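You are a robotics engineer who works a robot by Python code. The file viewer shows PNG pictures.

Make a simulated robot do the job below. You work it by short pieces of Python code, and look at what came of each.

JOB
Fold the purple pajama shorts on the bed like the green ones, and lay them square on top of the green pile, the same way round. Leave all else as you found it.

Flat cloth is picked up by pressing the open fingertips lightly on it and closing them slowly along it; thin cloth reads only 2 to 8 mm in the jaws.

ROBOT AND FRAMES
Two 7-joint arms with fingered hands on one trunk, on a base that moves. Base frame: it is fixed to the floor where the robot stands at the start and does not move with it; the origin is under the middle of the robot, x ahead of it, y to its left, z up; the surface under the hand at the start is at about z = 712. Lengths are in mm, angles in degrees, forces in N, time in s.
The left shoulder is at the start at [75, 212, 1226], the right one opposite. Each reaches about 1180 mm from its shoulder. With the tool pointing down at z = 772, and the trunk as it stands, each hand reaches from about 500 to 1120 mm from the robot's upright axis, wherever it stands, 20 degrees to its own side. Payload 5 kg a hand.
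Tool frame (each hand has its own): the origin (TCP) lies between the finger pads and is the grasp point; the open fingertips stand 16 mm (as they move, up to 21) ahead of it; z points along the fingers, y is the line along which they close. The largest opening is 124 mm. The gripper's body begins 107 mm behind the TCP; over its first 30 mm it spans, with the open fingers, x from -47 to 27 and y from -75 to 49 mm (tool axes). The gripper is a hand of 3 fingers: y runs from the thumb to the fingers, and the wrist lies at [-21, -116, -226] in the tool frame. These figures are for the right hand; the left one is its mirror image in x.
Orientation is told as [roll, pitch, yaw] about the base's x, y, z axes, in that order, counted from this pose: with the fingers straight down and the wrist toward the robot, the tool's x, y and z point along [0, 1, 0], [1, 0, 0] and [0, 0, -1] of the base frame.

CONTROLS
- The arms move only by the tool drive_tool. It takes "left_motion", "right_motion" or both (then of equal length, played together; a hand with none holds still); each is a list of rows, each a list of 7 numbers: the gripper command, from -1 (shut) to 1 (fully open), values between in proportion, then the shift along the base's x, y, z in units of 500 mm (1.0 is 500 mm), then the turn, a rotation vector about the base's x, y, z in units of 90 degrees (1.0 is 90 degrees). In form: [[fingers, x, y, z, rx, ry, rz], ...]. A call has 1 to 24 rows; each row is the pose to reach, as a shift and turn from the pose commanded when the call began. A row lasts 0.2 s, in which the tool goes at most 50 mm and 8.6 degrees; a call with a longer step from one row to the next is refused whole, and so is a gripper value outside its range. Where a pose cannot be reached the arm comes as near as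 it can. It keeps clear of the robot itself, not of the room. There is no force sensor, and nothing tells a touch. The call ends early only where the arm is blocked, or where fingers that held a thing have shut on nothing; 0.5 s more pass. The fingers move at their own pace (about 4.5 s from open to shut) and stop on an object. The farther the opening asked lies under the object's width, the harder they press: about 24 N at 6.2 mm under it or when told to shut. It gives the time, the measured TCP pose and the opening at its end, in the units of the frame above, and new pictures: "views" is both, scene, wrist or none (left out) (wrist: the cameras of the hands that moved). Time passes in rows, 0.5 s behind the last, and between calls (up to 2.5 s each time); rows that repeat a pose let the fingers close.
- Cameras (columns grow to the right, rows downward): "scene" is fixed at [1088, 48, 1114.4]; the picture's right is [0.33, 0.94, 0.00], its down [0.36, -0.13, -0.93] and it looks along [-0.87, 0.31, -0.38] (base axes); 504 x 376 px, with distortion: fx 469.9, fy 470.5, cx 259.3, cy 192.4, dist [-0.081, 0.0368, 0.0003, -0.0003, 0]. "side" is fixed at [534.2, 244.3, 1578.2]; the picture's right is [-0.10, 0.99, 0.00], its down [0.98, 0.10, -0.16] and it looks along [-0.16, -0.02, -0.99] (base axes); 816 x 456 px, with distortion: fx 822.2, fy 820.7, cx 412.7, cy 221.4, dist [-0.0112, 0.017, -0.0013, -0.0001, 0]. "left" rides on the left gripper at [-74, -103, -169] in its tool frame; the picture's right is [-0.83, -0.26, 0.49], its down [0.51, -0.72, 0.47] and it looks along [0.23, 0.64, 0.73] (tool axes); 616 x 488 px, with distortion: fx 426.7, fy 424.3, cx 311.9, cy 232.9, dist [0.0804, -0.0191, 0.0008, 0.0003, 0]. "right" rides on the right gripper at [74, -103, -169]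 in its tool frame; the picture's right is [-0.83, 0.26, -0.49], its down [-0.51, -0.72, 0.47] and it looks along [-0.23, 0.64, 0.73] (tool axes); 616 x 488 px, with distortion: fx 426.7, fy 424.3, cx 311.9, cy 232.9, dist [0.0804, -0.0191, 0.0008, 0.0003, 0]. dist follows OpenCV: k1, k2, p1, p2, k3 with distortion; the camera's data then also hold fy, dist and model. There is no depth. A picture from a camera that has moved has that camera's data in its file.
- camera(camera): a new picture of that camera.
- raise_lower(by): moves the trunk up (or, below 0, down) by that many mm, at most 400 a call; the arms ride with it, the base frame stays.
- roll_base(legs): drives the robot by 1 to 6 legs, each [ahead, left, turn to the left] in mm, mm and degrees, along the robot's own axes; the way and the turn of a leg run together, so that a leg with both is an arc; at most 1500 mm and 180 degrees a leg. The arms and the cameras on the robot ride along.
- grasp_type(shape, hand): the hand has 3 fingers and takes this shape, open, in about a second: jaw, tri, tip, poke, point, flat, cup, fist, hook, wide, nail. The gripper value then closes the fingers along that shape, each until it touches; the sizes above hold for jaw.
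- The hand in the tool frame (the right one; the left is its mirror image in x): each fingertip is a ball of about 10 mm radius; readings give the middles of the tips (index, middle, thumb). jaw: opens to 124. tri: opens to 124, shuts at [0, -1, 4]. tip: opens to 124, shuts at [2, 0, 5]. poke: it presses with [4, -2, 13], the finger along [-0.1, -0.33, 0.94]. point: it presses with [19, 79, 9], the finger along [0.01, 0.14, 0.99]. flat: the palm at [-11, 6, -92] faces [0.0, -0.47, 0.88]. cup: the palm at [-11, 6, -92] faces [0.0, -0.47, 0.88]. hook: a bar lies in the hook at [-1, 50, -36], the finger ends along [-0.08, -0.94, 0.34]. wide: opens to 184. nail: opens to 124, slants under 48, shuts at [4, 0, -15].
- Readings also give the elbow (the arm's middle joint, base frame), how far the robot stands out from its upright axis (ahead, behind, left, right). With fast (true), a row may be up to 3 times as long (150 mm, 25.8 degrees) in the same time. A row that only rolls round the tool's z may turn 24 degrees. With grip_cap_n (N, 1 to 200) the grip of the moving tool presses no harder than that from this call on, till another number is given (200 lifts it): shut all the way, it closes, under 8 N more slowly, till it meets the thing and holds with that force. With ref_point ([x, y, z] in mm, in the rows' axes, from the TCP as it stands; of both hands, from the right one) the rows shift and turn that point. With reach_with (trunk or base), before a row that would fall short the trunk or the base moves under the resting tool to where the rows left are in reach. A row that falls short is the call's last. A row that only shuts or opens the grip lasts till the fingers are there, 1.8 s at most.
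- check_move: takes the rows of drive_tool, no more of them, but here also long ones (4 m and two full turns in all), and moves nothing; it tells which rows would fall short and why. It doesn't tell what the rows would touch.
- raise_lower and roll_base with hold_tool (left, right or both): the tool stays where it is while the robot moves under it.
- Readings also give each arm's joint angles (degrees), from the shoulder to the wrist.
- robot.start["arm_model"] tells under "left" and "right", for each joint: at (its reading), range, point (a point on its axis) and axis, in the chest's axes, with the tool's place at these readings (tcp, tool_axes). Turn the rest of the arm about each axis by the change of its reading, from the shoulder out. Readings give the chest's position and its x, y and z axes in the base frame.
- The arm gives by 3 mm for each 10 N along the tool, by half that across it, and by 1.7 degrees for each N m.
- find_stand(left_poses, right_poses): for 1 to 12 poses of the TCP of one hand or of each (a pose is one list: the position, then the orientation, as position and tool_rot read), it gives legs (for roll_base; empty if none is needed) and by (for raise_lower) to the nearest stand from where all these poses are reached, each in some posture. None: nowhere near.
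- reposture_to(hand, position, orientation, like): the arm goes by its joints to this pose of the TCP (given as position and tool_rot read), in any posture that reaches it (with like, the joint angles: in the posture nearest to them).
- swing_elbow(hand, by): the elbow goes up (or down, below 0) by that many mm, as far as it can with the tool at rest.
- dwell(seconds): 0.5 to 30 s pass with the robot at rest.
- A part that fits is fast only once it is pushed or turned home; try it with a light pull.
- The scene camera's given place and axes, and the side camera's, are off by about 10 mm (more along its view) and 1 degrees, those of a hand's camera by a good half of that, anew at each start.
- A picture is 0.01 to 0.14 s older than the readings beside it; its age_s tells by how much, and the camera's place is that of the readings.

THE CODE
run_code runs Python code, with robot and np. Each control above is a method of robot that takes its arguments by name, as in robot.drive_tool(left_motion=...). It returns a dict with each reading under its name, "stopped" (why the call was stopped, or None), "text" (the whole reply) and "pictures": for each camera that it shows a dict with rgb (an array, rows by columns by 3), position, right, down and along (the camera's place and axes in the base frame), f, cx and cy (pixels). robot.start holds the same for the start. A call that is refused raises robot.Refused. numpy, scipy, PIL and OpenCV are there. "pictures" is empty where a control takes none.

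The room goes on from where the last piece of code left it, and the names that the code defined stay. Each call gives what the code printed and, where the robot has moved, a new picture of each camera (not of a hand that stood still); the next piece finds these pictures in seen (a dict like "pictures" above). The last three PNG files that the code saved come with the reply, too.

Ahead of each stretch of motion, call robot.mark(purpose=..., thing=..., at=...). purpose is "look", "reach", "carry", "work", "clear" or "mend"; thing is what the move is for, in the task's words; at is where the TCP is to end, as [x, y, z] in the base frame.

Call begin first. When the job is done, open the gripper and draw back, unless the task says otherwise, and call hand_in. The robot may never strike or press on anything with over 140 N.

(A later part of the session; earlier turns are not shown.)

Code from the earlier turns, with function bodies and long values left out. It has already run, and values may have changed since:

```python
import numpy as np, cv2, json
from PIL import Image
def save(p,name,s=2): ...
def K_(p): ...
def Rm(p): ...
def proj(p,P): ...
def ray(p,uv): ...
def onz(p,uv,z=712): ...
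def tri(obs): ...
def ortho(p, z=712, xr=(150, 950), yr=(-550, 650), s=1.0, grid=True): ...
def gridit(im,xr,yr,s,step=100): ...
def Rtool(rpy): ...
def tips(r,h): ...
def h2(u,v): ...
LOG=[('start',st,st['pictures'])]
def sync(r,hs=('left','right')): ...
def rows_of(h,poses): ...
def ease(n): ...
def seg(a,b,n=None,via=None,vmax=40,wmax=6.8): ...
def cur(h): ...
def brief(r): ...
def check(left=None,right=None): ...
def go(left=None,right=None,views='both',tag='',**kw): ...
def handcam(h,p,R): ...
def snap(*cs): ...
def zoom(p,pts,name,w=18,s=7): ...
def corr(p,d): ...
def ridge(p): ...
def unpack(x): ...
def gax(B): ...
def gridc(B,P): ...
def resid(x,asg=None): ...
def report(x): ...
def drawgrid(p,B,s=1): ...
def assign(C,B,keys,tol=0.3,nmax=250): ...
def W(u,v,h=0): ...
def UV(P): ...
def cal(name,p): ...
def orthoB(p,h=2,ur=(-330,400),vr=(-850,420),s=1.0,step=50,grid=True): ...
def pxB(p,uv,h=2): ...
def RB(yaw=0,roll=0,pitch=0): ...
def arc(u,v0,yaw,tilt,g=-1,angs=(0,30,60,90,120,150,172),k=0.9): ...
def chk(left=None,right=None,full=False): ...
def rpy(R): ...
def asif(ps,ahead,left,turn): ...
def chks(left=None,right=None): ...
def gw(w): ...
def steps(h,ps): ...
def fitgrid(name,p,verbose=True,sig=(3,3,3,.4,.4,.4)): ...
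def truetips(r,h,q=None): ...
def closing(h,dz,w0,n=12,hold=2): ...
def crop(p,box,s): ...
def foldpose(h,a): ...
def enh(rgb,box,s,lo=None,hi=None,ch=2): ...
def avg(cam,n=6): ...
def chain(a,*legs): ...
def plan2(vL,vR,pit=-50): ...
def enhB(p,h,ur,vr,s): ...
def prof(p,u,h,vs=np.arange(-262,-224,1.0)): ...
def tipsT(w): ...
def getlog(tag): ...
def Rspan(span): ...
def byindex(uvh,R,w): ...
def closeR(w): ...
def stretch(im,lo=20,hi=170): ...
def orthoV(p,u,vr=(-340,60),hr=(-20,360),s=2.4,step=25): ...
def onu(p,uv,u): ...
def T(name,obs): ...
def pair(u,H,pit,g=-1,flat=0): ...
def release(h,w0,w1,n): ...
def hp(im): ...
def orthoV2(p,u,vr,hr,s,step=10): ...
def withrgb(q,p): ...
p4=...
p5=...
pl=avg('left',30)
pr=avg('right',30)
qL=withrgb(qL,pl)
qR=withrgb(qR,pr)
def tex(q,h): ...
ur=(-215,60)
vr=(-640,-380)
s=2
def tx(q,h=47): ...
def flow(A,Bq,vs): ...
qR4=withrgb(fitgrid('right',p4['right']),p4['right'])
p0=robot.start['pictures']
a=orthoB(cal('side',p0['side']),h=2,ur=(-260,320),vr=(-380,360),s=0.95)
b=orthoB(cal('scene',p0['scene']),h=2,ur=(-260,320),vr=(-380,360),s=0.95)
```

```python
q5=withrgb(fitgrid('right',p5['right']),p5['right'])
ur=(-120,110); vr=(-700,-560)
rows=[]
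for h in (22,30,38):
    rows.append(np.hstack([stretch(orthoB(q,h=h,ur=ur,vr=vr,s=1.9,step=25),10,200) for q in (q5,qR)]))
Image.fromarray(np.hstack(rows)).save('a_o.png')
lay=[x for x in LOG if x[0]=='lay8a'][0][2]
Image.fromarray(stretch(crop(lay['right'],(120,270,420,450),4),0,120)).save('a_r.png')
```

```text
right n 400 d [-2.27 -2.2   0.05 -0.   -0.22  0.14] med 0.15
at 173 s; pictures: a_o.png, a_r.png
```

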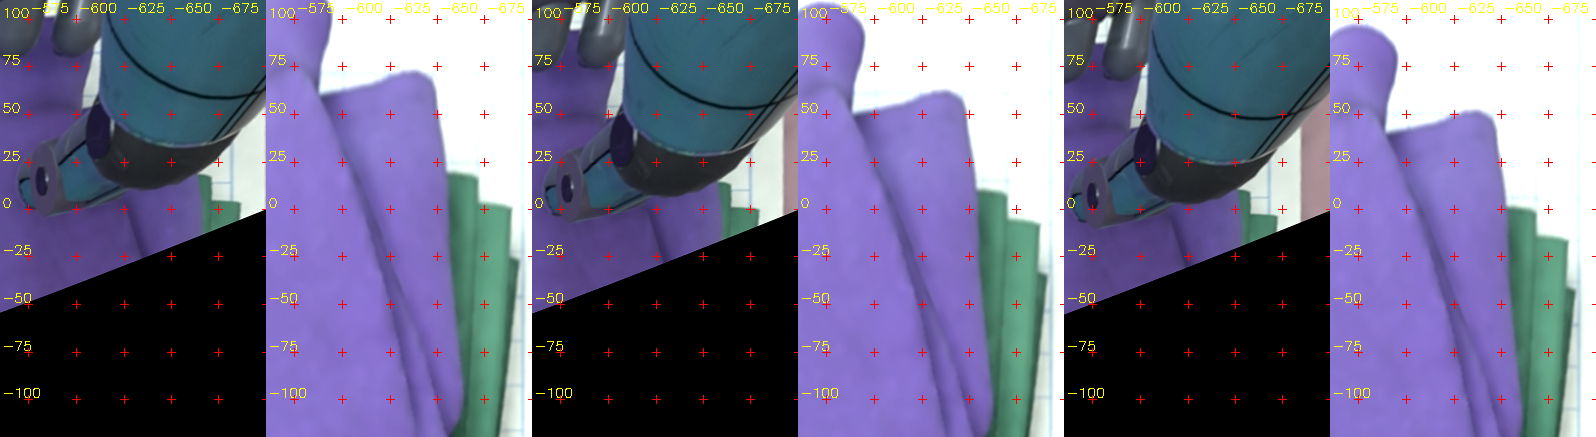

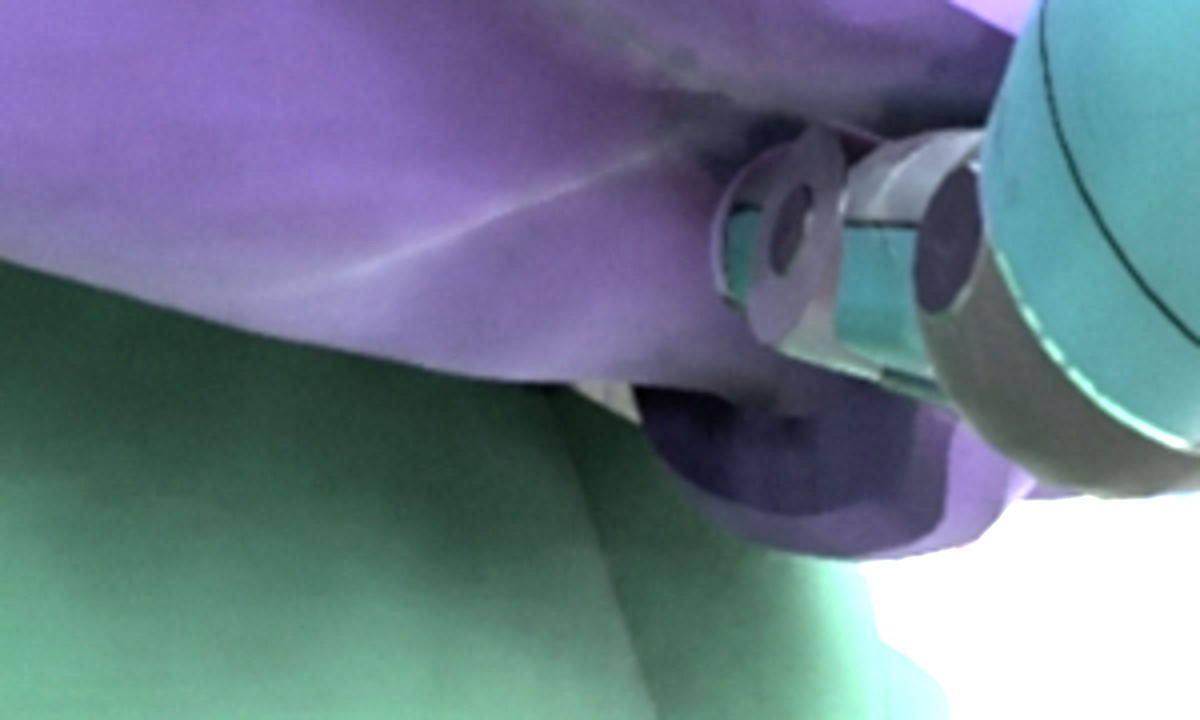

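```python
L=seg(cur('left'),(W(-240,-325,215),RB(0,0,-16),gw(90)),n=8)
t=chks(L); print(steps('left',L),t)
if 'every row' in t:
    robot.mark(purpose='clear',thing='purple pajama shorts',at=L[-1][0].tolist())
    r=go(L,None,tag='clear11',views='wrist')
    p7={c:avg(c,6) for c in ('left','right')}
    print('change in right view',np.abs(p7['right']['rgb'][:350,:280].astype(float)-pr['rgb'][:350,:280]).mean())
    Image.fromarray(np.hstack([p7['left']['rgb'],p7['right']['rgb']])).save('a_w.png')
```

```text
(np.float64(8.8), np.float64(1.5)) every row is in reach
t 175.1 stopped None
left [311.1, -153.6, 946.7] [-0.1, -16.0, 11.0] w 83.5 cmd [ 312.  -152.3  944.9] q [60.8, 21.4, -50.3, 139.0, -3.4, -110.2, 52.9] el [14.1, 158.0, 855.0]
right [404.0, -507.8, 916.5] [-0.1, -6.0, 10.6] w 88.2 cmd [ 404.8 -506.2  914.9] q [44.9, 79.8, -26.3, 132.2, 42.7, -61.3, 54.6] el [-3.0, -901.9, 1139.1]
base [-254.6, -257.6, 10.2] chest [-199.6, -246.7, 1235.7]
change in right view 3.0843979591836734
at 175 s; pictures: scene, left, side, a_w.png
```

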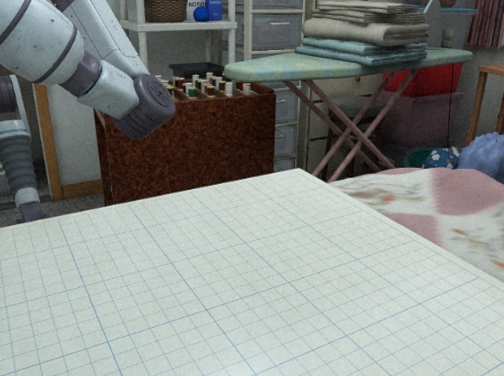

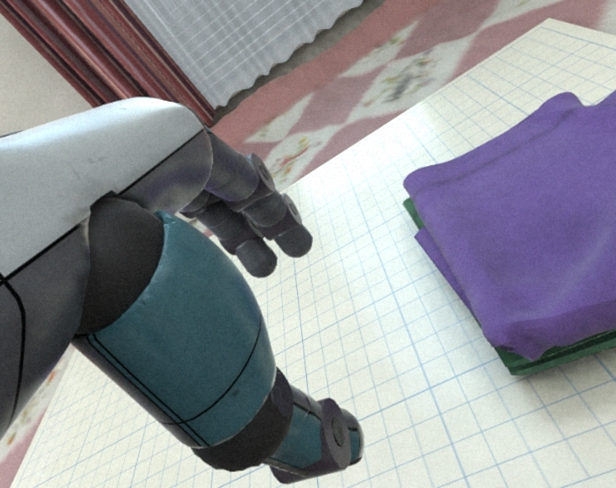

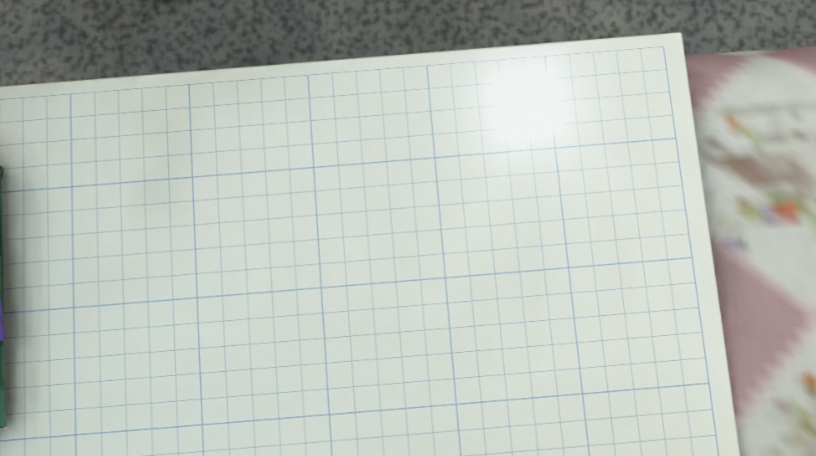

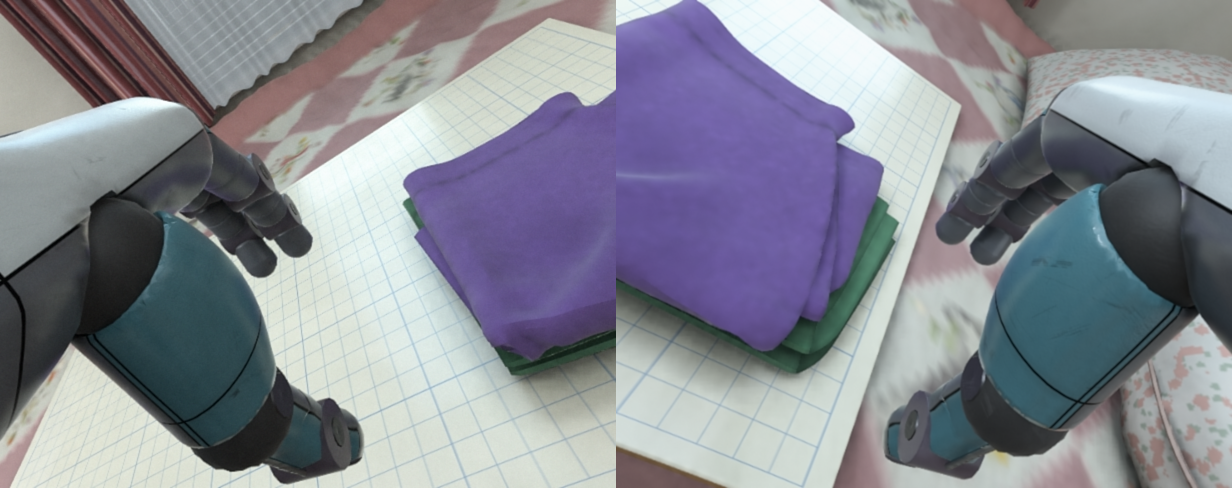

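Request:
hand_in()

```text
Handed in.
```

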